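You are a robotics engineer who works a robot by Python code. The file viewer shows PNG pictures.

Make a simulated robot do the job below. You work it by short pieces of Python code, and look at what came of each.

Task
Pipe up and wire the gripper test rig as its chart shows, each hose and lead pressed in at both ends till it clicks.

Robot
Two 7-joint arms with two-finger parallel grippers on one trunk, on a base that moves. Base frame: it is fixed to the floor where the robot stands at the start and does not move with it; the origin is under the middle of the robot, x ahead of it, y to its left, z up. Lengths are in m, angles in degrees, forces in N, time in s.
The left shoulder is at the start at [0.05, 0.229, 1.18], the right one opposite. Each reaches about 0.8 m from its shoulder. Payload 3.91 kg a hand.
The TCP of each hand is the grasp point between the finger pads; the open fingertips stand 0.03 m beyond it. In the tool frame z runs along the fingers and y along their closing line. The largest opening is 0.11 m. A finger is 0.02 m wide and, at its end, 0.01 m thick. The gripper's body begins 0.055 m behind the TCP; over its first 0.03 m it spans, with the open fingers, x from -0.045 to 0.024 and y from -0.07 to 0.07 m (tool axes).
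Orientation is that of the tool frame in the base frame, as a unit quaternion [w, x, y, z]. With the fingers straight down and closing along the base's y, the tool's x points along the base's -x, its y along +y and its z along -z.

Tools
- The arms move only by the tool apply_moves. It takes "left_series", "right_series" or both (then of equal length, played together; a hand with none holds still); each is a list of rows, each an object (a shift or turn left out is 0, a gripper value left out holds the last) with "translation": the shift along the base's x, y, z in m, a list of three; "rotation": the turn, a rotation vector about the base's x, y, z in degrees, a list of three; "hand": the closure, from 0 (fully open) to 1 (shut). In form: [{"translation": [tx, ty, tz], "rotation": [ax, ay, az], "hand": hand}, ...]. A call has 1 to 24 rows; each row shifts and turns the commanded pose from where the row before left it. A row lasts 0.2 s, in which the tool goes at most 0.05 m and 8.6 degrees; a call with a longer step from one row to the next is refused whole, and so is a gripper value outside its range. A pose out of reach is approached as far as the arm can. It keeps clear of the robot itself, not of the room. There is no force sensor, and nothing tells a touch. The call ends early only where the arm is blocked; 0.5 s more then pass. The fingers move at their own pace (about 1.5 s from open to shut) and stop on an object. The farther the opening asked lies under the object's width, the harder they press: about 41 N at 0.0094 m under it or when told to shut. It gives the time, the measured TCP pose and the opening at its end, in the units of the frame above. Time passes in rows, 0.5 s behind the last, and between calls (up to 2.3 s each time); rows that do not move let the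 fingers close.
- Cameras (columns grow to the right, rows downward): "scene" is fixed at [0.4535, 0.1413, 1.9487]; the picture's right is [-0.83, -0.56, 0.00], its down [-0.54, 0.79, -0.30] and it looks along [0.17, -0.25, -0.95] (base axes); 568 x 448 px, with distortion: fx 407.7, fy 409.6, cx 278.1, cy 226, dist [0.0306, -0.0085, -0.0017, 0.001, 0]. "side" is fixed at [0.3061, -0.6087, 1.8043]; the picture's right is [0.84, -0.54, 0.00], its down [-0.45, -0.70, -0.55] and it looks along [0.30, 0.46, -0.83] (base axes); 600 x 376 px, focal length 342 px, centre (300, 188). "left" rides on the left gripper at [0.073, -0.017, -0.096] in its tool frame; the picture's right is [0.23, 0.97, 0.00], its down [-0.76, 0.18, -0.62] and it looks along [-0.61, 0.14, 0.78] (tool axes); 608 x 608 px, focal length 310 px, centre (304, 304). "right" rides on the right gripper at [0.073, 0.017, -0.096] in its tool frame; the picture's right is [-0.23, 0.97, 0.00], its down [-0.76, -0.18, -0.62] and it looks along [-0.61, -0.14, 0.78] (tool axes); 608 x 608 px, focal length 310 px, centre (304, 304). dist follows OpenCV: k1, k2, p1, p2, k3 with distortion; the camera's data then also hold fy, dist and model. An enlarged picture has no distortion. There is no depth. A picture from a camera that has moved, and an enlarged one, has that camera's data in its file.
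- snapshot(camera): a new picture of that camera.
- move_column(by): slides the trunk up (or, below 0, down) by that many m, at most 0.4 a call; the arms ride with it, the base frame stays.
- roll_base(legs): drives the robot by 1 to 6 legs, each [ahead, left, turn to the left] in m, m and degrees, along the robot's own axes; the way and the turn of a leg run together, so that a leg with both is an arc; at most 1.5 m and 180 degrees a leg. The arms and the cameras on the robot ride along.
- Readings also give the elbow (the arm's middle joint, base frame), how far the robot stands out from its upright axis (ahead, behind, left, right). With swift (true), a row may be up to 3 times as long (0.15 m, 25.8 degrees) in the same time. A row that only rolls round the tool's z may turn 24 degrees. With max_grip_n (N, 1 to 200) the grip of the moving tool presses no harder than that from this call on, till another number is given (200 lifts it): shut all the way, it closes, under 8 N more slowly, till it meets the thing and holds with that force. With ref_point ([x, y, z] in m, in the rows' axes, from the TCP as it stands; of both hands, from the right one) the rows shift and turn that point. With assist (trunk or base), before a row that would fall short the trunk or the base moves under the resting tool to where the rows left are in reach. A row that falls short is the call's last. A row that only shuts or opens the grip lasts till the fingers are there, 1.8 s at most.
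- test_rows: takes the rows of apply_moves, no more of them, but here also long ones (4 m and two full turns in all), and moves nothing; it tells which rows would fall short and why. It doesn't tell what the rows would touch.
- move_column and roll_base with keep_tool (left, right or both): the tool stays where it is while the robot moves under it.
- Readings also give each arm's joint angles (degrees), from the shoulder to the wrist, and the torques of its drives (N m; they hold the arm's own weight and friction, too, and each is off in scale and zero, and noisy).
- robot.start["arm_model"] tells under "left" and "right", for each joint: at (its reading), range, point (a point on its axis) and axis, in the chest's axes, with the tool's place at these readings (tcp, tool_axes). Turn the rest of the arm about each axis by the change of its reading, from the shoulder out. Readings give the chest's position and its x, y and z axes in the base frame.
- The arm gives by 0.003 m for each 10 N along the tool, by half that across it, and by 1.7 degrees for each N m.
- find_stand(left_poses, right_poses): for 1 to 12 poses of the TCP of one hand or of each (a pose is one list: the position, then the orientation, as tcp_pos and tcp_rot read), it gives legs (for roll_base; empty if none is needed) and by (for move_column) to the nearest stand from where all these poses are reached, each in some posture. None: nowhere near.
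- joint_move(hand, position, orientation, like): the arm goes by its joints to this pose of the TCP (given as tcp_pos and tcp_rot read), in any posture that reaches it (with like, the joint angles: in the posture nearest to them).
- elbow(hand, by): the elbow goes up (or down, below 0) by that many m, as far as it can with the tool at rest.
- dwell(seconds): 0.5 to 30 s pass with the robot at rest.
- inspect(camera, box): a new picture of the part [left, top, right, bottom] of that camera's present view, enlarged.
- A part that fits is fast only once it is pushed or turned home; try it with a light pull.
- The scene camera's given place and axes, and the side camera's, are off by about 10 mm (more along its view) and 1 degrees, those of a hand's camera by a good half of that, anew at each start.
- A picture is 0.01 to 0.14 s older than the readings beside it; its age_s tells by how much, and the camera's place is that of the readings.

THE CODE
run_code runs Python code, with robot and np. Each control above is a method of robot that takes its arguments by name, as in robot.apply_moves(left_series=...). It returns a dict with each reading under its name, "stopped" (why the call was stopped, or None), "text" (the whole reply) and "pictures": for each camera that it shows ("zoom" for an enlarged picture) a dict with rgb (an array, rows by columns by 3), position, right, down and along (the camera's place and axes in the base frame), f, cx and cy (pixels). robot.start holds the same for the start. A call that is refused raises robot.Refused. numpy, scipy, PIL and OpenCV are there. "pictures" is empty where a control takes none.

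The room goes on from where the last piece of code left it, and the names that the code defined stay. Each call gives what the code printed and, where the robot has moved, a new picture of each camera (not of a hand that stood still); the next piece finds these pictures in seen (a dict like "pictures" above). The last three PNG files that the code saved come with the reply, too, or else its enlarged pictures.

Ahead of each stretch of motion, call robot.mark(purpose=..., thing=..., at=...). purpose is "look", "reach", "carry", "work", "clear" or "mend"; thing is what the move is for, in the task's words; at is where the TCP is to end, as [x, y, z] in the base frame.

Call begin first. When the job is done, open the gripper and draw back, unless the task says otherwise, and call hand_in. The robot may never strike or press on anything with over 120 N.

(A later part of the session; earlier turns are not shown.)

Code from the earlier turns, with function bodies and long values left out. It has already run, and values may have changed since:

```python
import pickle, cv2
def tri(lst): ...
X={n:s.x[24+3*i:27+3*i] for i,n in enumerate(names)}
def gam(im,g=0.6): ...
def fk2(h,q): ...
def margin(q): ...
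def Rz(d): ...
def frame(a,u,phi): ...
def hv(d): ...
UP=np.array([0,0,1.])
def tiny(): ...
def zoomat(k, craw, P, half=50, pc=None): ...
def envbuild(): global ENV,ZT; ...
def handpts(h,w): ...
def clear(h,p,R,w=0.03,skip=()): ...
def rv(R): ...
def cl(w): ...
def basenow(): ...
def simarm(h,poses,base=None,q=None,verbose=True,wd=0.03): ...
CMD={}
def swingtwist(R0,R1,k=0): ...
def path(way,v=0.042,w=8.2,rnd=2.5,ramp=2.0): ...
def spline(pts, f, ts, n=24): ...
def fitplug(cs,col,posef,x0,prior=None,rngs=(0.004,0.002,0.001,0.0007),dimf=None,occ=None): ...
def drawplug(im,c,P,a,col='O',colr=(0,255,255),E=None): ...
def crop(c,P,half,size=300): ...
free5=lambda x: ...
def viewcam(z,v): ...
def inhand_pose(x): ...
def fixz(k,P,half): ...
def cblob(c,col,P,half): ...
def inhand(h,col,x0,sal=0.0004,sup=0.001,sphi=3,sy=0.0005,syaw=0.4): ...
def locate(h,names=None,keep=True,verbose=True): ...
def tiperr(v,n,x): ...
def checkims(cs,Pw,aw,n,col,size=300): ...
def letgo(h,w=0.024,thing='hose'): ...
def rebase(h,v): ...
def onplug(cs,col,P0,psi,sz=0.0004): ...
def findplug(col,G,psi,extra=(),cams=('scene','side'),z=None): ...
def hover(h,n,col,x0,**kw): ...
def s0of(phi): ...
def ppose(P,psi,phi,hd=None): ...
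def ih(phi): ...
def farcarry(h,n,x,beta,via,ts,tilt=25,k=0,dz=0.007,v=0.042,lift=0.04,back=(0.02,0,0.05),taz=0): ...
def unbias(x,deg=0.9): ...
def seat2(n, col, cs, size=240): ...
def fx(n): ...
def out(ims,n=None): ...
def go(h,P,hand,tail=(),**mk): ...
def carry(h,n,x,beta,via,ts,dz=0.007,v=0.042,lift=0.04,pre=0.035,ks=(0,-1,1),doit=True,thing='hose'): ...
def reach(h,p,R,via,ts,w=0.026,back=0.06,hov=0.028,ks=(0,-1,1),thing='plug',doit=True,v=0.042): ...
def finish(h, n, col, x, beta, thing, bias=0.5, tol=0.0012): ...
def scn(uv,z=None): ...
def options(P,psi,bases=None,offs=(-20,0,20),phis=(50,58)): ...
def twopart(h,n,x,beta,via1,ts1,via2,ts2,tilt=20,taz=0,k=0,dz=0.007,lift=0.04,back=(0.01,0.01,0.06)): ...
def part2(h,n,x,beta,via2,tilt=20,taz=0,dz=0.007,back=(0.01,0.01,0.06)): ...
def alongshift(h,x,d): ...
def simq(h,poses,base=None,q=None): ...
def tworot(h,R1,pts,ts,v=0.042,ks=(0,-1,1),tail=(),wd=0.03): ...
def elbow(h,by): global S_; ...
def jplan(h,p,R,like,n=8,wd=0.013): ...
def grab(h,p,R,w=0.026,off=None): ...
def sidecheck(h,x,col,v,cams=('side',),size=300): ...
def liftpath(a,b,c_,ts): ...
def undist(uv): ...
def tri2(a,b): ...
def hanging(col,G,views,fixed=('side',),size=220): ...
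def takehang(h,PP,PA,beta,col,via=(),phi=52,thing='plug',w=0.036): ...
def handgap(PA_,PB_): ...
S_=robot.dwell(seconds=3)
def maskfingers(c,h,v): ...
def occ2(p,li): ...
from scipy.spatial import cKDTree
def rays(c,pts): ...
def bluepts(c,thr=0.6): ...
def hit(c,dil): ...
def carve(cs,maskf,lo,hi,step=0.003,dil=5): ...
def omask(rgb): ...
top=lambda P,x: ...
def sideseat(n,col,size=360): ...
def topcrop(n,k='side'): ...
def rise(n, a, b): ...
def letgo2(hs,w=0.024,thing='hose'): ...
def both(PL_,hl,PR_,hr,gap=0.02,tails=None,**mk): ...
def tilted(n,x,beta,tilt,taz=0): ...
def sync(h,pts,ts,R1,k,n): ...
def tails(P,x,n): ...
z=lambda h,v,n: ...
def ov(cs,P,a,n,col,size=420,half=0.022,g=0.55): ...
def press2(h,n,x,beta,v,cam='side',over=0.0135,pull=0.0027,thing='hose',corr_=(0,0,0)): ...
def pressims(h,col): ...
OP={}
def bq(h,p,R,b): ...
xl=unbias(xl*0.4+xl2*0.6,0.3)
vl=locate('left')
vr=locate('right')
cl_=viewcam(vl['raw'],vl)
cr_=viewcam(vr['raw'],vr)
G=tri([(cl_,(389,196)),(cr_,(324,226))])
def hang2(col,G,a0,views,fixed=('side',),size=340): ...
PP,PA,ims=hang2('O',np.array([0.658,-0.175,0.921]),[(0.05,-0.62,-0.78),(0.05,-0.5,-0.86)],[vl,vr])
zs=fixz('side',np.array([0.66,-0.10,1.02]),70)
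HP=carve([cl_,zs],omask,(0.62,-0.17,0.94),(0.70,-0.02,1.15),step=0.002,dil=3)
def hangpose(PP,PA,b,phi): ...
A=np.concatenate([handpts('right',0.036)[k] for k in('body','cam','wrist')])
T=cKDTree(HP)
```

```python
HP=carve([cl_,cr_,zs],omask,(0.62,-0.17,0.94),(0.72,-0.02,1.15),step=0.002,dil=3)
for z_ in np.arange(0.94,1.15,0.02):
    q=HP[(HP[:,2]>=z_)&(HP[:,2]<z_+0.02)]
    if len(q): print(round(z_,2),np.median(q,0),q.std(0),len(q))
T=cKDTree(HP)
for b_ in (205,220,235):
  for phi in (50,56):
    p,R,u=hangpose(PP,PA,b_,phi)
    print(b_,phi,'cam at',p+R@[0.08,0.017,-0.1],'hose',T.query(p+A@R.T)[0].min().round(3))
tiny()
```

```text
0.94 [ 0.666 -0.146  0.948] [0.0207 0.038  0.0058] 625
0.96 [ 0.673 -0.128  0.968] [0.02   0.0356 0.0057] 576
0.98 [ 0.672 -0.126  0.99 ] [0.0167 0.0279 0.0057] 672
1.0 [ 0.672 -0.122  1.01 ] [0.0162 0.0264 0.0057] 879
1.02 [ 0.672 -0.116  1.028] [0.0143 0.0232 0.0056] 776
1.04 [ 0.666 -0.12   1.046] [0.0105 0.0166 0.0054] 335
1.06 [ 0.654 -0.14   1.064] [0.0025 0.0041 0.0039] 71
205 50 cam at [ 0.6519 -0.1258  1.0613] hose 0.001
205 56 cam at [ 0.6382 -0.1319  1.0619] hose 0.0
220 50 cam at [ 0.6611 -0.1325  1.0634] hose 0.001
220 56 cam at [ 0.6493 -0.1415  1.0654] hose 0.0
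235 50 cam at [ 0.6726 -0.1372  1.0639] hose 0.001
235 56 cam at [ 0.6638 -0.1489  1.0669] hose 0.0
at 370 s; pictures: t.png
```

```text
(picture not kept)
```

```python
rebase('right',vr)
xr0=takehang('right',PP,PA,226,'O',phi=53,thing='other plug of the orange hose',w=0.034)
xr,im=inhand('right','O',xr0,sal=0.0008,sup=0.003,sphi=4)
vr=locate('right'); tp,tR=vr['tool']; P,a=inhand_pose(xr); print('collar',tp+tR@P,'tip above table mm',((tp+tR@(P+a*0.0115))[2]-ZT)*1e3, tR@a)
out([im])
```

```text
tau -16 score 8 right 9 rows; min margin [ 63.  25.  39.  28.  30.  53. 103.] end [  93.    2. -106.   83. -112.   60.   33.] {'fing': ('table', 5, 8), 'body': ('plate', 57, 8), 'cam': ('plug6', 110, 8), 'wrist': ('plate', 107, 8)}
elbow low [ 0.452  -0.4664  1.1884]
test: every row is in reach
t 371.6 right [0.6211, -0.1952, 0.9648] lag [-0.3 -0.  -0.7] [ 0.16 -0.16  0.05] w 0.0339 q [105.2, 4.7, -115.9, 93.6, -105.1, 53.3, 40.8] elb [0.4408, -0.4773, 1.2534] cz 1.1807
right sees A B | cost 1.6 sd [0.4  0.43 0.52] true-cmd [ 0.    1.16 -0.49] [0.21 0.04 0.06]
t 374.0 right [0.6491, -0.1731, 0.9405] lag [-0.2  0.3 -0.5] [ 0.22 -0.01  0.07] w 0.012 q [100.3, -0.7, -116.2, 82.6, -104.3, 51.8, 36.1] elb [0.4486, -0.4552, 1.225] cz 1.1807
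inhand phi 55.9 yaw -0.1  tip shift mm along -0.06 up 2.33 y -0.34 [12] 0.57
right sees A | cost 4.1 sd [0.81 0.38 0.91] true-cmd [0.46 1.2  0.44] [0.22 0.07 0.06]
collar [ 0.6537 -0.1801  0.9089] tip above table mm 1.2345249590210994 [-0.2073 -0.5257 -0.8251]
at 374 s; pictures: scene, right, side, a.png
```

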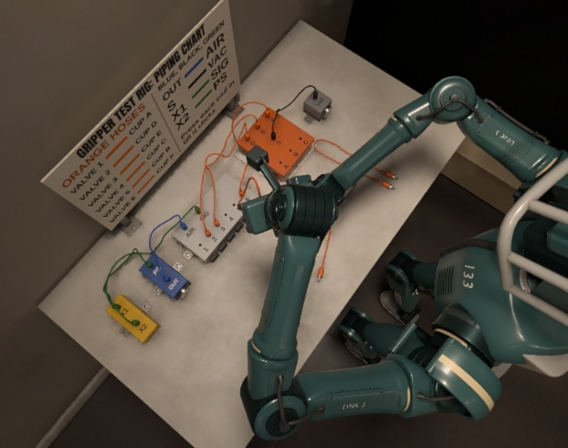

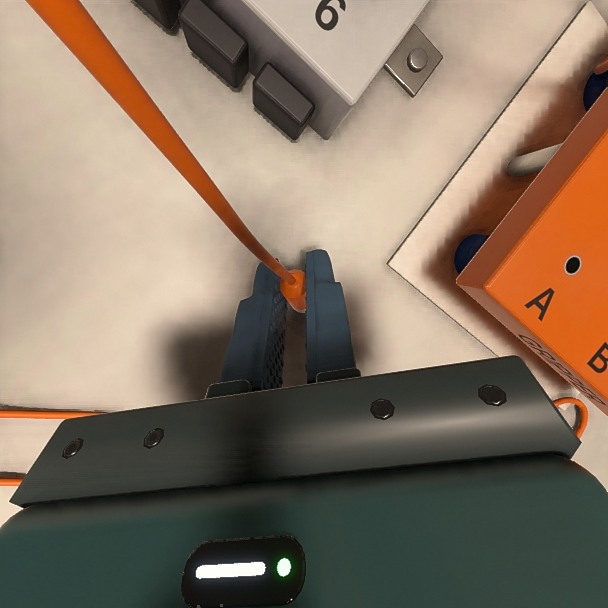

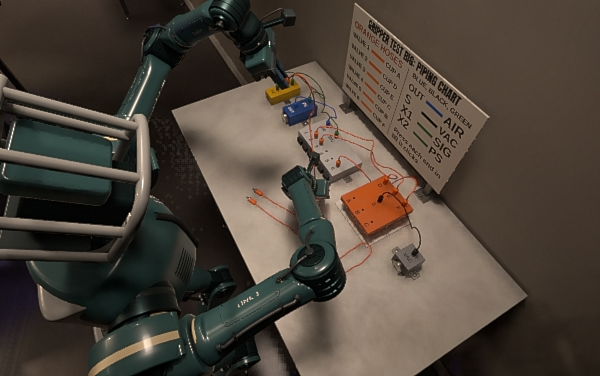

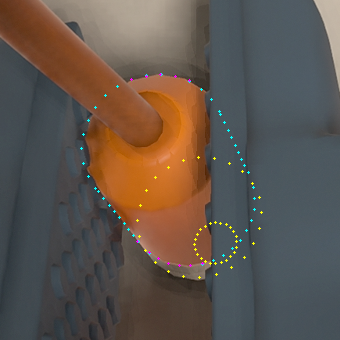

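```python
BL,BR=150,226
xr=(xr+xr0)/2
TL=(np.array([0.685,0.115,1.055]),tilted('1',xl,BL,18,185)); TR=(np.array([0.655,-0.275,1.035]),tilted('A',xr,BR,16,175))
pL,pR=CMD['left'][0],CMD['right'][0]
PLf=tworot('left',TL[1],[np.array([0.63,0.0,1.22]),np.array([0.66,0.08,1.11]),TL[0]],[0.3,0.75,1],wd=0.013,ks=(0,),v=0.032)
PRt=tworot('right',TR[1],[pR+[0,-0.005,0.045],np.array([0.645,-0.22,1.025]),TR[0]],[0.15,0.6,1],wd=0.013,ks=(0,),v=0.02)
n=max(len(PLf),len(PRt)); print(np.round(np.linalg.norm(tails(PLf,xl,n)-tails(PRt,xr,n),axis=1),2))
both(PLf,1.0,PRt,1.0,purpose='carry',thing='orange hose to valve 1 and cup A',at=TL[0].tolist())
vl=locate('left'); vr=locate('right')
xl2,im1=inhand('left','O',xl,sphi=2); xr2,im2=inhand('right','O',xr,sphi=3,sup=0.002)
out([im1,im2]+sidecheck('left',xl,'O',vl,size=340)+sidecheck('right',xr2,'O',vr,cams=('side','scene'),size=340))
```

```text
tau -1 score 12 jump at 9 12 [  86.   89.  -81.  121. -110.   41.   15.] [  30.   91.  -32.  119. -114.   29.   15.]
left 12 rows; min margin [ 46.  55.  45.  22.  44.  14. 146.] end [  11.   92.  -21.  115. -120.   18.   19.] {'fing': ('plugOUT', 83, 11), 'body': ('table', 139, 11), 'cam': ('plugOUT', 211, 11), 'wrist': ('table', 159, 11)}
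elbow low [0.2755 0.325  1.182 ]
tau 3 score 10 right 10 rows; min margin [ 72.  24.  34.  35.  19.  59. 128.] end [  78.   39.  -88.  109. -144.   32.   36.] {'fing': ('table', 13, 0), 'body': ('plate', 61, 0), 'cam': ('plug6', 114, 0), 'wrist': ('plate', 111, 0)}
elbow low [ 0.3671 -0.6417  1.1292]
[0.36 0.33 0.3  0.28 0.27 0.27 0.29 0.32 0.34 0.36 0.37 0.37]
handgap 0.132
test: every row is in reach
t 376.8 left [0.6832, 0.1144, 1.0576] lag [-1.8 -0.6  2.6] [ 0.06 -0.13  0.04] w 0.0122 q [76.5, 90.4, -84.7, 115.0, -118.6, 19.4, 16.1] elb [0.2637, 0.327, 1.1754] cz 1.1794
t 376.8 right [0.6545, -0.2741, 1.0343] lag [-0.5  0.9 -0.7] [ 0.08 -0.24  0.18] w 0.0123 q [91.9, 37.6, -104.4, 109.4, -153.5, 26.3, 54.9] elb [0.3728, -0.6376, 1.1812] cz 1.1794
left sees 4 5 | cost 0.6 sd [0.59 0.56 0.79] true-cmd [-0.89  0.63  0.03] [ 0.05 -0.02  0.01]
right sees 1 4 5 A B C | cost 1.2 sd [0.34 0.35 0.23] true-cmd [-0.93  0.03 -0.57] [ 0.14 -0.17  0.25]
inhand phi 48.5 yaw 0.9  tip shift mm along 0.01 up -0.65 y 0.23 [19] 0.59
inhand phi 55.8 yaw -0.1  tip shift mm along 0.00 up 1.03 y -0.04 [10] 0.52
side px per mm along [1.9 4.1] tip px [192. 217.]
side px per mm along [0.9 2.9] tip px [180. 203.]
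scene px per mm along [-1.8  1.8] tip px [150. 191.]
at 377 s; pictures: scene, right, left, side, a.png
```

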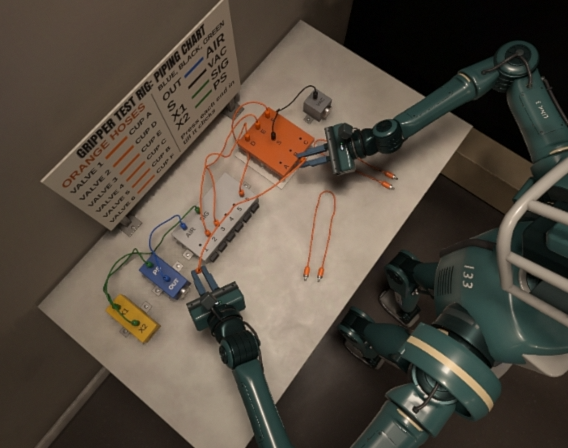

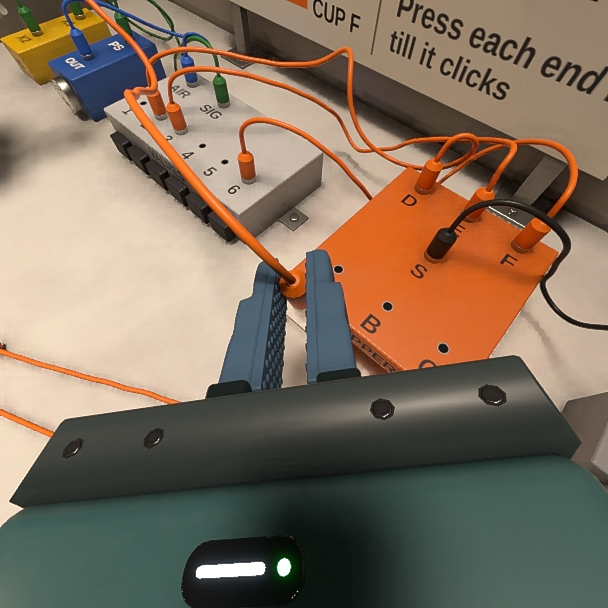

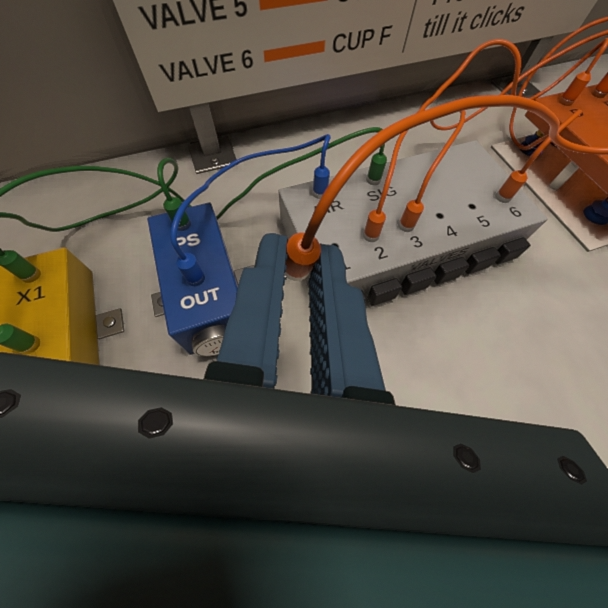

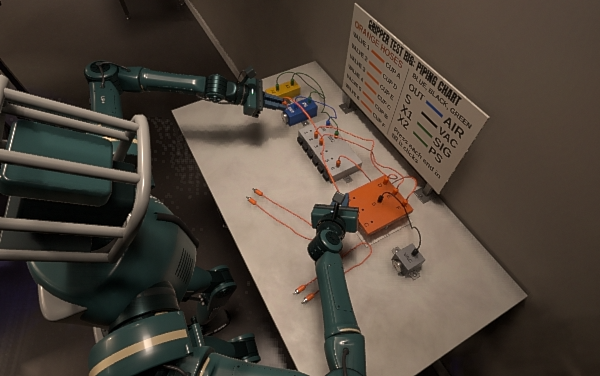

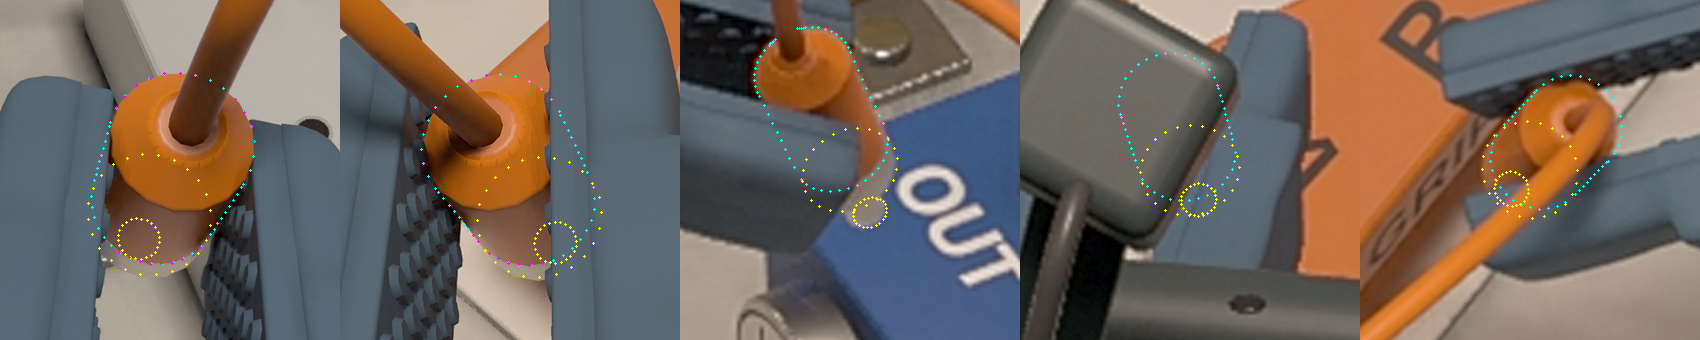

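```python
G=np.array([0.69,-0.08,1.04]); cs=[fixz('scene',G,75),fixz('side',G,75)]
cr_=viewcam(vr['raw'],vr); cr_['rgb']=robot.snapshot(camera='right')['pictures']['right']['rgb']
HO=carve(cs+[cr_],omask,(0.60,-0.28,0.98),(0.76,0.11,1.14),step=0.003,dil=3)
for y in np.arange(0.1,-0.28,-0.03):
    q=HO[(HO[:,1]<=y)&(HO[:,1]>y-0.03)]
    if len(q): print(round(y,2),np.median(q,0),q.std(0),len(q))
def mvfit(h,x,v,col,cams,others=(),size=340,sal=0.003):
    # refit the held plug (along the hand camera's ray, and its tilt) with further views
    tp,tR=v['tool']; P,a=inhand_pose(x); Pw=tp+tR@P; G=Pw-tR@a*0.012
    cs=[fixz(k,G,50 if k=='side' else 47) for k in cams]+[viewcam(c,o) for o in others for c in [zoomat(o['k'],o['raw'],G,50)] if c is not None]
    def pose(y):
        P,a=inhand_pose(alongshift(h,x,y[0])); return tp+tR@P+y[1:4],tR@a
    y,ne,md,E=fitplug(cs,col,pose,np.zeros(4),prior=[sal,0.0003,0.0003,0.0003],rngs=(0.003,0.0015,0.0008)); print('along %.2f'%(y[0]*1e3),np.round(y[1:]*1e3,2),ne,round(md,2))
    P,a=pose(y); return y,[drawplug(gam(k['rgb'],0.7).copy(),k,P,a,col) for k in [crop(c,P-a*0.008,0.024,size) for c in cs]]
y,ims=mvfit('right',xr2,vr,'O',('scene',)); out(ims+[cv2.resize(c['rgb'],(431,340))[:,45:385] for c in cs[:1]])
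```

```text
0.04 [0.75  0.02  1.037] [0.0014 0.0024 0.0024] 3
0.01 [ 0.753 -0.013  0.995] [0.0062 0.0056 0.0239] 135
-0.02 [ 0.747 -0.04   1.001] [0.0094 0.0084 0.0284] 228
-0.05 [ 0.735 -0.064  1.031] [0.0084 0.0084 0.0231] 308
-0.08 [ 0.72  -0.091  1.037] [0.0068 0.0081 0.0142] 138
-0.11 [ 0.6975 -0.124   1.046 ] [0.0128 0.009  0.0136] 62
-0.14 [ 0.687 -0.16   1.034] [0.0088 0.0078 0.0264] 273
-0.17 [ 0.684 -0.187  1.04 ] [0.0205 0.0082 0.0321] 742
-0.2 [ 0.675 -0.214  1.04 ] [0.0221 0.0085 0.0333] 791
-0.23 [ 0.723 -0.25   1.004] [0.0351 0.0078 0.0308] 1025
-0.26 [ 0.705  -0.262   1.0235] [0.015  0.0016 0.0141] 82
along 0.29 [ 1.09 -0.05  0.11] [43] 1.42
at 377 s; pictures: a.png
```

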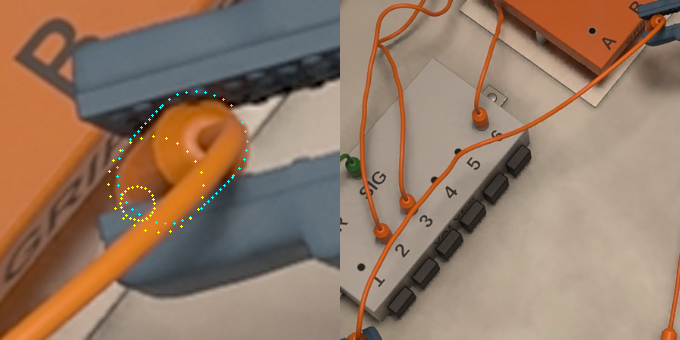

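```python
rebase('left',vl); rebase('right',vr); xl=xl*0.5+unbias(xl2,0.5)*0.5; xl[4]*=0.5; xr=unbias(xr2,0.0); BR=222
PLf=part2('left','1',xl,BL,[(0.775,0.075,1.085)],tilt=20,dz=0.009,back=(0.012,0.004,0.055))
PRt=part2('right','A',xr,BR,[(0.74,-0.27,1.09)],tilt=20,dz=0.009,back=(0.012,-0.004,0.055))
both(PLf,1.0,PRt,1.0,purpose='carry',thing='orange hose to valve 1 and cup A',at=PLf[-1][0].tolist())
vl=locate('left'); vr=locate('right')
el,Pl,al=tiperr(vl,'1',xl); er,Pr,ar=tiperr(vr,'A',xr)
ims=checkims([fixz('side',X['1'],50),fixz('scene',X['1'],47)]+z('right',vr,'1')+z('left',vl,'1'),Pl,al,'1','O',size=340)
ims+=[np.zeros((340,340,3),np.uint8)]*(4-len(ims))
ims+=checkims([fixz('side',X['A'],50),fixz('scene',X['A'],47)]+z('left',vl,'A')+z('right',vr,'A'),Pr,ar,'A','O',size=340)
out(ims,4)
```

```text
left 9 rows; min margin [ 55.  58.  28.  31.  51.  60. 160.] end [  95.   68. -107.   96.  -98.   28.   11.] {'fing': ('plug2', 10, 8), 'body': ('plugOUT', 55, 8), 'cam': ('plugOUT', 128, 8), 'wrist': ('plugOUT', 102, 8)}
right 9 rows; min margin [ 72.  46.  41.  36.  17.  70. 123.] end [  87.   27.  -97.   88. -113.   28.   25.] {'fing': ('plate', 26, 8), 'body': ('plate', 50, 8), 'cam': ('plugS', 131, 8), 'wrist': ('plate', 86, 8)}
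handgap 0.256
test: every row is in reach
t 379.9 left [0.7528, 0.0553, 0.9974] lag [ 0.7 -1.8  2.3] [0.01 0.11 0.02] w 0.0122 q [79.6, 68.6, -87.0, 96.0, -101.9, 34.7, 9.5] elb [0.3727, 0.2839, 1.1547] cz 1.1789
t 379.9 right [0.7164, -0.2632, 1.0086] lag [-0.3 -0.2 -0.7] [-0.05  0.14 -0.03] w 0.0123 q [75.2, 27.3, -80.4, 88.6, -117.3, 37.9, 17.1] elb [0.3986, -0.5915, 1.1077] cz 1.1789
left sees 4 5 | cost 0.6 sd [0.45 0.42 0.71] true-cmd [-0.31 -0.97  0.85] [-0.12  0.06 -0.03]
right sees 4 5 | cost 0.8 sd [0.54 0.57 0.8 ] true-cmd [-0.3   0.04 -0.54] [-0.02  0.06 -0.17]
 tip-port mm [-0.36 -1.07  9.86] lean deg [-0.06 -0.12]
 tip-port mm [-0.32 -0.01  8.44] lean deg [-0.06 -0.02]
at 380 s; pictures: scene, right, left, side, a.png
```

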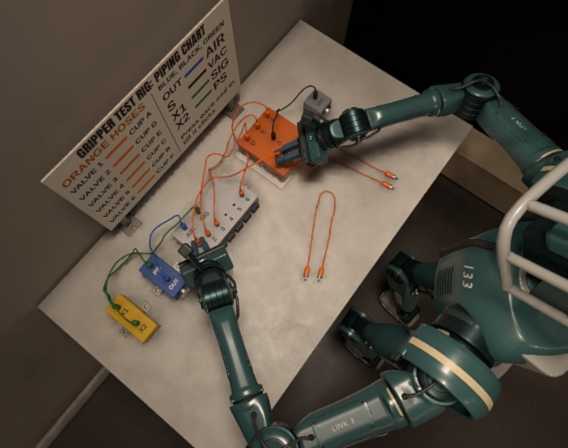

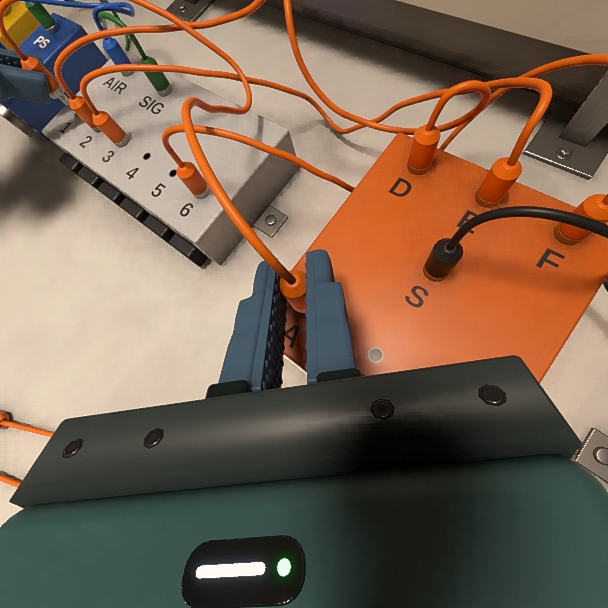

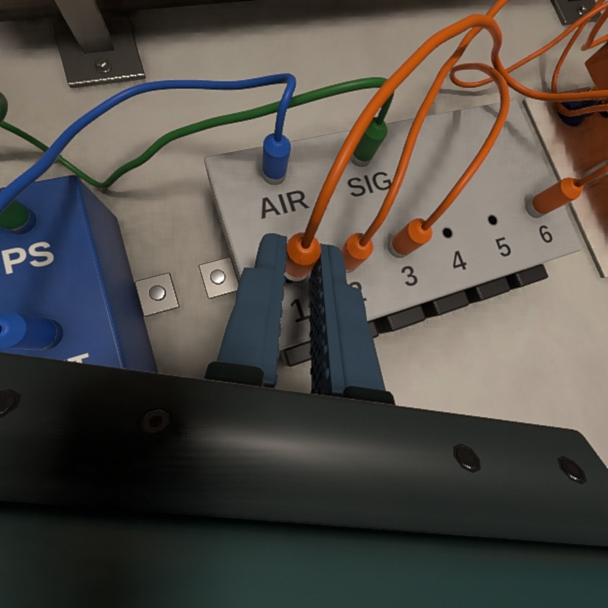

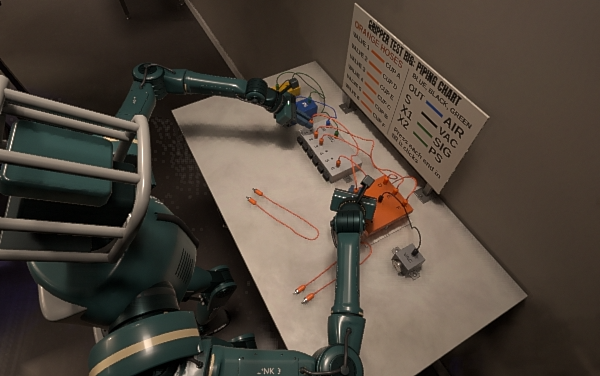

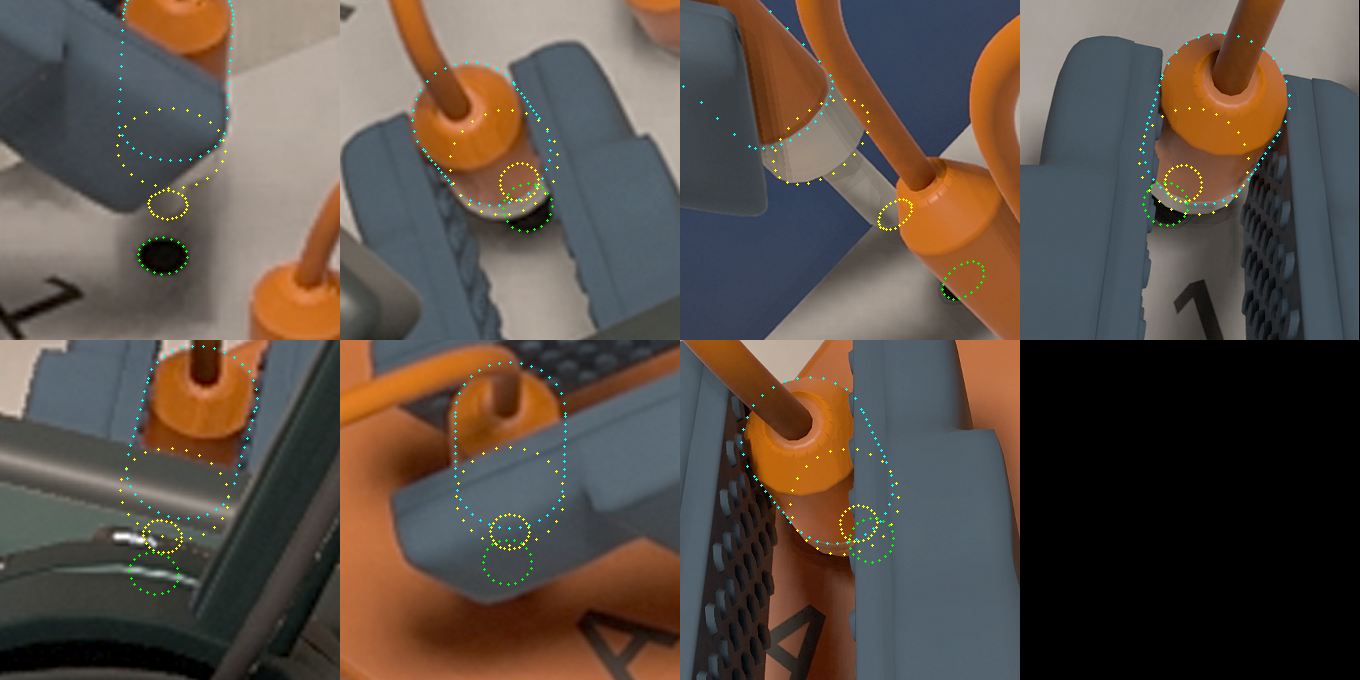

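```python
xr=alongshift('right',xr,0.0018)
okl=press2('left','1',xl,BL,vl,thing='orange hose'); ims=pressims('left','O')
if okl:
    letgo('left',w=0.022,thing='orange hose at valve 1')
    vr=locate('right'); okr=press2('right','A',xr,BR,vr,thing='orange hose'); ims+=pressims('right','O')
out(ims)
```

```text
tip-port mm [-0.36 -1.07  9.86] lean deg [-0.06 -0.12]
1 pressed F [-0.7 -2.9 21.7] give [-0.5 -1.2 13.9] ['4', '5'] tip-port mm [  0.23  -0.44 -11.73] lean deg [ 0.47 -0.36]
1 pulled  F [ 3.7 -4.7 -6.5] give [-0.4 -1.2 -1.8] rise (0.3, array([ 2, -2]), 0.99) tip-port mm [ -0.1   -0.38 -11.62] lean deg [-0.1  -0.42]
HOLDS
right sees 4 5 | cost 0.9 sd [0.54 0.57 0.8 ] true-cmd [ 0.07 -0.15 -0.19] [-0.03  0.1  -0.18]
 tip-port mm [0.33 0.44 6.98] lean deg [-0.1  -0.03]
A pressed F [ 2.   1.9 14.8] give [ 0.2  0.6 12.5] ['4', 'B'] tip-port mm [  0.44   0.71 -12.25] lean deg [ 0.34 -0.19]
A pulled  F [-2.1  1.2 -3.8] give [ 0.7  0.5 -2.9] rise (0.36, array([ 4, -1]), 0.98) tip-port mm [  0.32   0.79 -12.33] lean deg [-0.38  0.11]
HOLDS
at 388 s; pictures: scene, right, left, side, a.png
```

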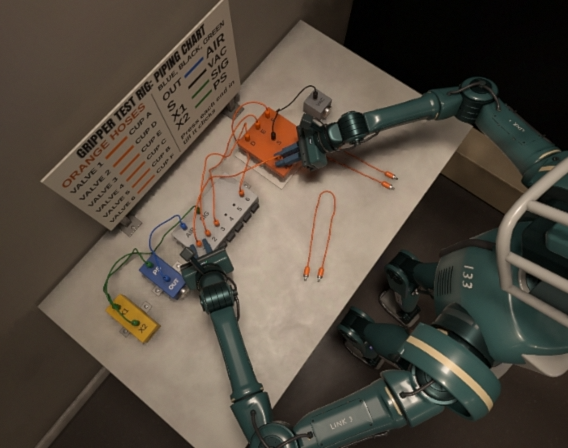

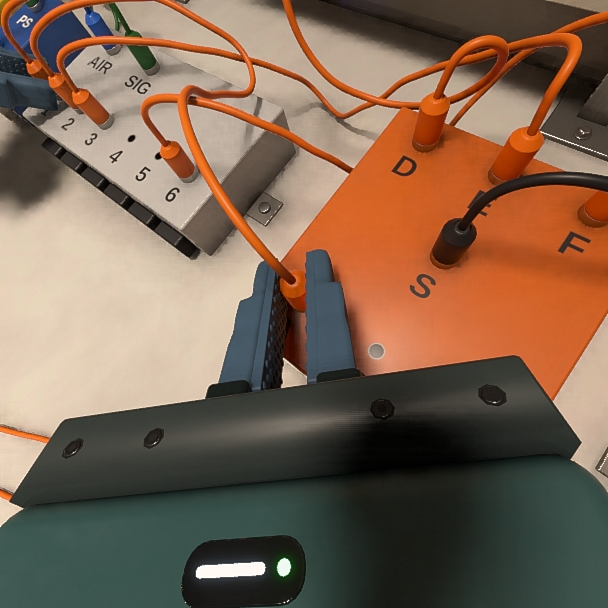

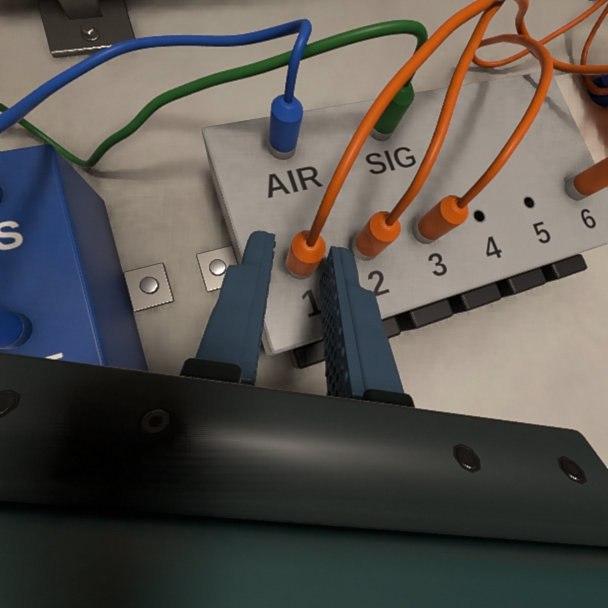

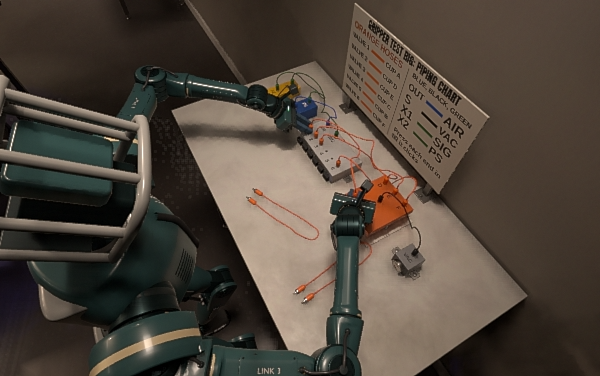

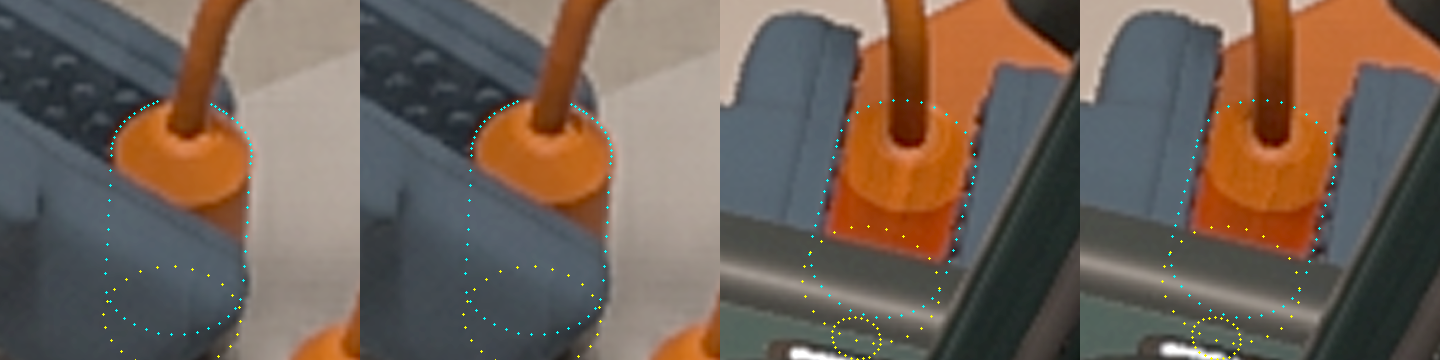

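```python
letgo('right',thing='orange hose at cup A')
p3,R3=ppose(*OP['3a'],50,OP['3a'][1]+4); print(p3)
PRt=reach('right',p3,R3,[(0.58,-0.22,1.06)],[0.45],back=0.06,doit=False,hov=0.03)
pL,RL=CMD['left']; PLf=path([CMD['left'],(pL-RL[:,2]*0.07,RL),(pL-RL[:,2]*0.07+[-0.03,0.04,0.03],RL)],v=0.03); simarm('left',PLf); print(handgap(PLf,PRt+[(p3,R3)]))
# dry run of the later steps
sv=dict(CMD); Sq={h:S_[h+'_joint angles'] for h in CMD}
Q,E,j=simq('right',PRt+[(p3,R3)]); qr=Q[-1]; Q,E,j=simq('left',PLf); ql=Q[-1]
Rside=tilted('B',ih(50),222,22,40); f=swingtwist(R3,Rside); print('tau',f.tau)
PR2=path(spline([p3,p3+UP*0.05,(0.53,-0.24,1.03),(0.61,-0.39,1.02)],f,[0,0.03,0.45,1])); Q=simarm('right',PR2,q=qr,wd=0.013)
for ph,o in ((52,0),(56,10),(56,-10)):
    pb,Rb_=ppose(*OP['3b'],ph,OP['3b'][1]+o); f=swingtwist(PLf[-1][1],Rb_); print('tau',f.tau)
    PL2=path(spline([PLf[-1][0],(0.59,0.0,1.08),pb+UP*0.07,pb+UP*0.02,pb],f,[0,0.6,1,1,1])); simarm('left',PL2,q=ql); Q,E,j=simq('left',PL2,q=ql); print(E[-1] if E is not None else None,handgap(PL2[-1:],PR2[-1:]))
```

```text
[ 0.4867 -0.0908  0.9286]
tau 129 score 21 right 22 rows; min margin [89. 30. 57. 38. 46. 51. 35.] end [ 73.   7. -90.  89. -79.  58. 134.] {'fing': ('plugA', -1, 0), 'body': ('plate', 37, 0), 'cam': ('table', 38, 21), 'wrist': ('plate', 73, 0)}
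elbow low [ 0.4373 -0.4883  1.0897]
left 7 rows; min margin [ 85.  59.  59.  35.  61.  75. 163.] end [ 73.  88. -74. 109. -90.  40.  -2.] {'fing': ('plug1', 4, 0), 'body': ('blue', 48, 0), 'cam': ('plug1', 109, 0), 'wrist': ('plugOUT', 92, 0)}
0.202
tau -118.68966320656703
right 18 rows; min margin [78. 30. 57. 35. 71. 48. 37.] end [ 92.  47. -90. 106. -93.  63.  11.] {'fing': ('table', 11, 0), 'body': ('table', 67, 0), 'cam': ('table', 48, 0), 'wrist': ('table', 91, 0)}
tau 49.2658058714992
left 16 rows; min margin [ 50.  42.  20.  26.  61.  13. 157.] end [ 104.   19. -127.  100.  -71.   94.   12.] {'fing': ('table', 1, 15), 'body': ('table', 60, 15), 'cam': ('table', 43, 15), 'wrist': ('table', 85, 15)}
[0.5087 0.0679 1.24  ] 0.107
tau 35.16769103069688
left 15 rows; min margin [ 52.  47.  22.  28.  64.  16. 153.] end [ 103.   24. -123.  100.  -71.   93.   19.] {'fing': ('table', 1, 14), 'body': ('table', 64, 14), 'cam': ('table', 53, 14), 'wrist': ('table', 92, 14)}
[0.505  0.0947 1.2311] 0.133
tau 59.77880653619538
left 16 rows; min margin [ 51.  44.  22.  25.  59.  15. 162.] end [ 105.   21. -125.  107.  -78.   92.    8.] {'fing': ('table', 1, 15), 'body': ('table', 64, 15), 'cam': ('table', 53, 15), 'wrist': ('table', 92, 15)}
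[0.5059 0.0794 1.2436] 0.116
at 389 s; pictures: scene, right, side
```

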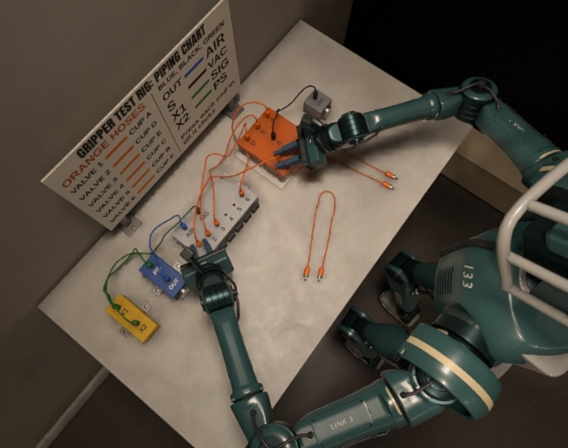

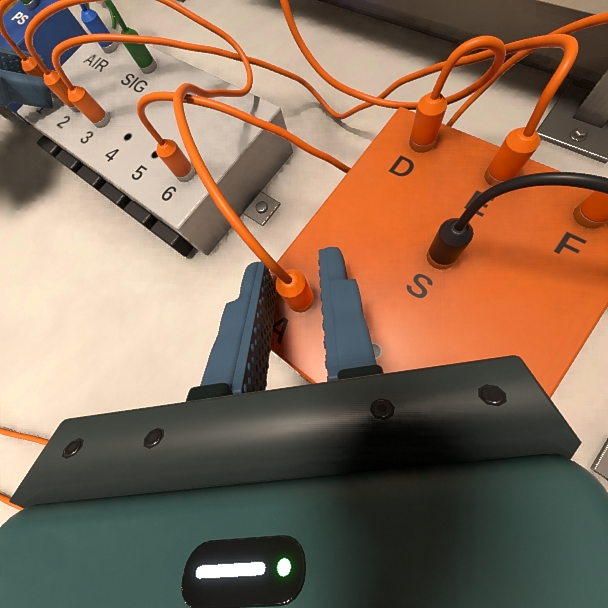

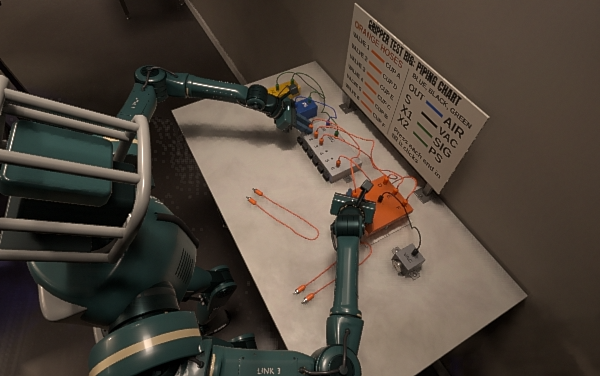

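```python
def pinvsim(h,poses,q=None,base=None):
    b=base or basenow(); Rb=Rz(b[2]); c=np.array([b[0],b[1],b[3]]); q=np.array(S_[h+'_joint angles'] if q is None else q,float); Es=[];Q=[]
    for p,R in poses:
        pt,Rt=Rb.T@(p-c),Rb.T@R
        for it in range(6):
            P0,R0,E,W=fk2(h,q); J=np.zeros((6,7))
            for i in range(7):
                d=q.copy(); d[i]+=0.01; P1,R1,_,_=fk2(h,d); J[:3,i]=(P1-P0)/0.01; J[3:,i]=rv(R1@R0.T)*0.3/0.01
            e=np.r_[pt-P0,rv(Rt@R0.T)*0.3]; q=q+np.linalg.pinv(J)@e*(0.5 if it<2 else 1)
        Es.append(Rb@fk2(h,q)[2]+c); Q.append(q.copy())
    Es=np.array(Es); print(h,'pinv end',np.round(q),'elbow low',Es[np.argmin(Es[:,2])],'margin',np.round(margin(np.array(Q)).min())); return np.array(Q),Es
_=pinvsim('right',PRt+[(p3,R3)])
```

```text
right pinv end [ 67.   6. -82.  89. -86.  64. 135.] elbow low [ 0.4264 -0.4843  1.0577] margin 29.0
at 389 s; pictures: none, as the robot has not moved
```

```python
both(PLf,cl(0.024),PRt,cl(0.026),purpose='reach',thing='plug of the orange hose for cup B',at=p3.tolist())
vl=locate('left'); vr=locate('right'); G=OP['3a'][0]
zr=viewcam(zoomat('right',vr['raw'],G,50),vr)
P_,ps_,ims=findplug('O',G,OP['3a'][1],extra=[zr],cams=('scene',)); ims=[cv2.resize(i,(240,240)) for i in ims]+[np.zeros((240,240,3),np.uint8)]
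for n in('1','A'): ims+=seat2(n,'O',[viewcam(c,vl) for c in [zoomat('left',vl['raw'],X[n]+UP*0.012,50)] if c is not None]+fx(n))
out(ims,3)
```

```text
handgap 0.202
test: every row is in reach
t 393.7 left [0.6772, 0.1238, 1.0474] lag [ 0.9 -0.7 -0.2] [-0.12 -0.39  0.01] w 0.0239 q [80.3, 87.7, -81.6, 109.1, -90.2, 39.2, -1.3] elb [0.2777, 0.3248, 1.1795] cz 1.1817
t 393.7 right [0.4866, -0.0909, 0.9579] lag [-0.1 -0.1 -0.7] [ 0.33  0.36 -0.05] w 0.0262 q [69.2, 6.3, -80.4, 90.5, -84.2, 66.1, 137.0] elb [0.431, -0.486, 1.0735] cz 1.1817
left sees 4 5 | cost 0.5 sd [0.56 0.61 0.77] true-cmd [ 0.52 -0.2   1.08] [-0.1  -0.25  0.05]
right sees  | cost 0.0 sd [0.9 0.9 0.9] true-cmd [-1.97  0.93 -0.46] [ 0.19  0.28 -0.1 ]
O [ 0.4742 -0.0621  0.9073] heading 107.7 [14, 44] 1.68
seat 1 [ 0.22  0.01 -0.19] [57, 46, 59] 0.85
seat A [0. 0. 0.] [0, 0] 0.0
at 394 s; pictures: scene, right, left, side, a.png
```

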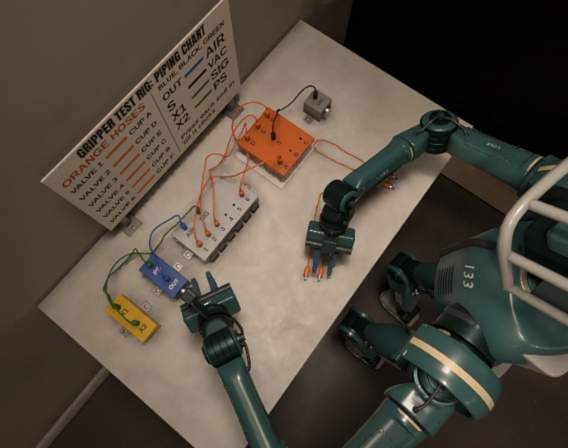

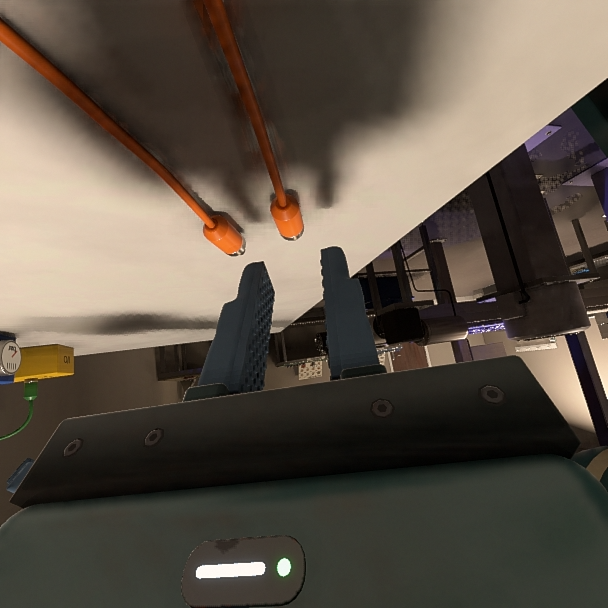

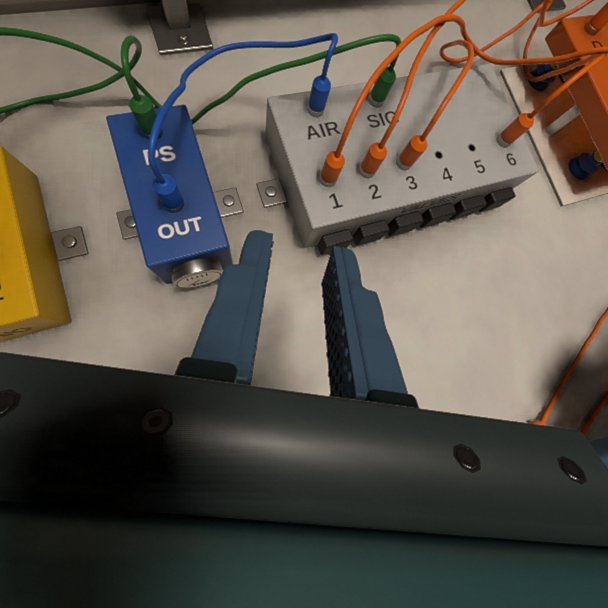

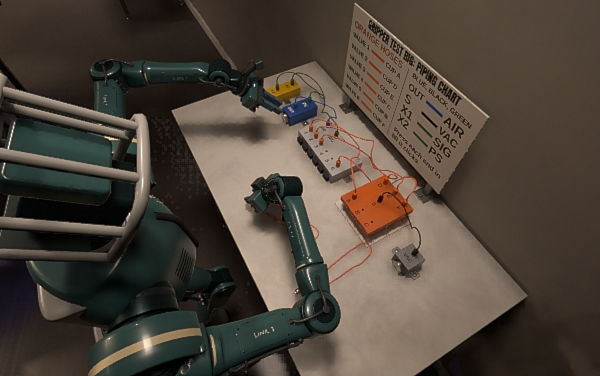

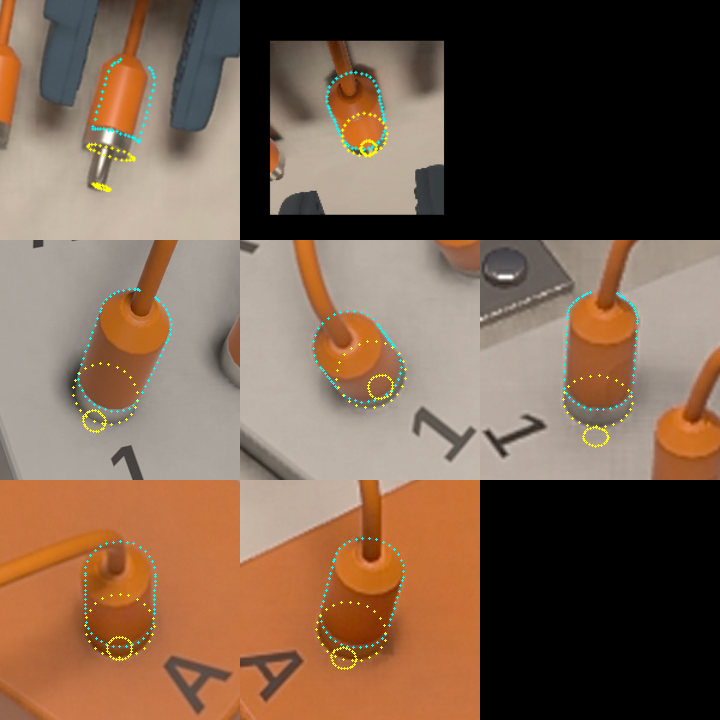

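```python
grab('right',p3,R3,off=np.array([0,0.0003,-0.001]))
xr,im=inhand('right','O',ih(50),sphi=3)
Rside=tilted('B',xr,222,22,40); p=CMD['right'][0]
PRt=tworot('right',Rside,[p+UP*0.05,(0.525,-0.23,1.03),(0.60,-0.365,1.015)],[0.03,0.45,1],ks=(0,),wd=0.013); pinvsim('right',PRt)
pb,Rb_=ppose(*OP['3b'],54,OP['3b'][1]+5)
PLf=tworot('left',Rb_,[(0.66,0.10,1.06),(0.59,0.0,1.08),pb+UP*0.07],[0.1,0.6,1],ks=(0,),v=0.025); pinvsim('left',PLf+[(pb,Rb_)])
PLf=[CMD['left']]*max(0,len(PRt)+2-len(PLf))+PLf
print(handgap(PLf,PRt)); out([im])
```

```text
t 395.9 right [0.4875, -0.0908, 0.9305] lag [0.8 0.  1.9] [0.28 0.22 0.08] w 0.012 q [66.7, 6.3, -82.2, 88.8, -85.7, 64.2, 134.5] elb [0.4239, -0.4822, 1.0588] cz 1.1816
inhand phi 55.0 yaw -1.3  tip shift mm along -0.06 up 1.99 y -0.30 [12] 0.66
tau -121 score 19 right 19 rows; min margin [81. 29. 58. 32. 63. 50. 37.] end [  88.   47.  -89.  111. -101.   58.   17.] {'fing': ('table', 11, 0), 'body': ('table', 67, 0), 'cam': ('table', 48, 0), 'wrist': ('table', 91, 0)}
elbow low [ 0.4289 -0.4855  1.0708]
right pinv end [  79.   46.  -78.  111. -104.   65.   15.] elbow low [ 0.4271 -0.4845  1.0659] margin 29.0
tau 42 score 15 left 15 rows; min margin [ 52.  46.  22.  27.  62.  13. 155.] end [ 113.   23. -124.  102.  -64.   97.   13.] {'fing': ('table', 71, 14), 'body': ('table', 132, 14), 'cam': ('plate', 117, 14), 'wrist': ('table', 159, 14)}
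elbow low [0.3331 0.3053 1.1769]
left pinv end [ 81.  29. -97. 100. -88. 115.  19.] elbow low [0.4988 0.1171 1.1365] margin -6.0
0.117
at 396 s; pictures: scene, right, side, a.png
```

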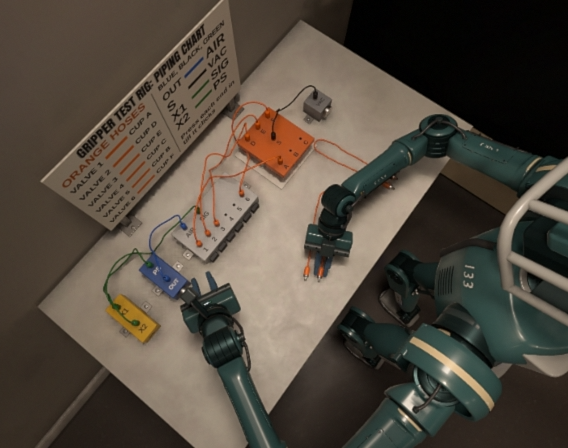

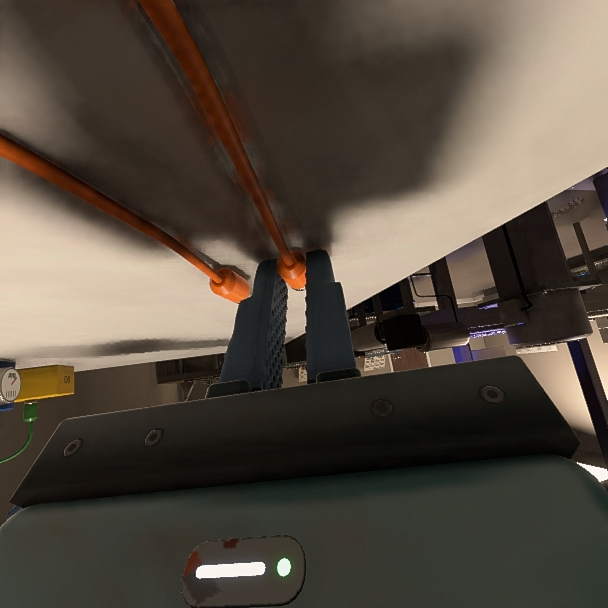

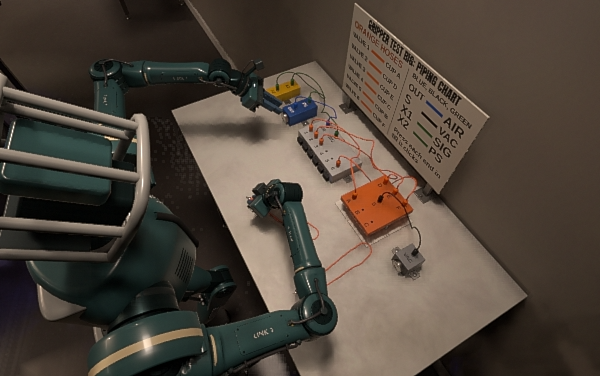

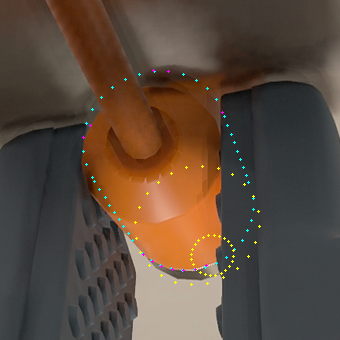

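```python
xr=ih(50)
both(PLf,cl(0.028),PRt,1.0,purpose='reach',thing='plug of the orange hose for valve 5',at=pb.tolist())
vl=locate('left'); vr=locate('right'); xr,im=inhand('right','O',xr,sphi=3); out([im]+sidecheck('right',xr,'O',vr,cams=('side','scene'),size=340))
```

```text
handgap 0.117
test: every row is in reach
t 400.5 left [0.5192, -0.0728, 1.0007] lag [ 0.  -1.6  1.2] [-0.05 -0.11  0.03] w 0.0283 q [108.0, 25.5, -116.6, 102.2, -67.3, 103.5, 15.9] elb [0.498, 0.1003, 1.2577] cz 1.1795
t 400.5 right [0.6007, -0.3655, 1.0171] lag [ 0.7 -0.5  2.1] [ 0.2  -0.01 -0.23] w 0.012 q [79.7, 46.1, -77.8, 110.8, -103.6, 64.9, 15.1] elb [0.3401, -0.6674, 1.1405] cz 1.1795
left sees  | cost 0.0 sd [0.9 0.9 0.9] true-cmd [-0.35 -1.18  1.65] [-0.02 -0.13  0.25]
right sees B C | cost 1.3 sd [0.42 0.47 0.53] true-cmd [1.4  0.02 1.48] [ 0.16 -0.01 -0.29]
inhand phi 48.3 yaw -0.2  tip shift mm along -0.05 up -0.25 y -0.14 [17] 0.59
side px per mm along [-1.2  4.5] tip px [157. 221.]
scene px per mm along [0.9 2.9] tip px [180. 203.]
at 401 s; pictures: scene, right, left, side, a.png
```

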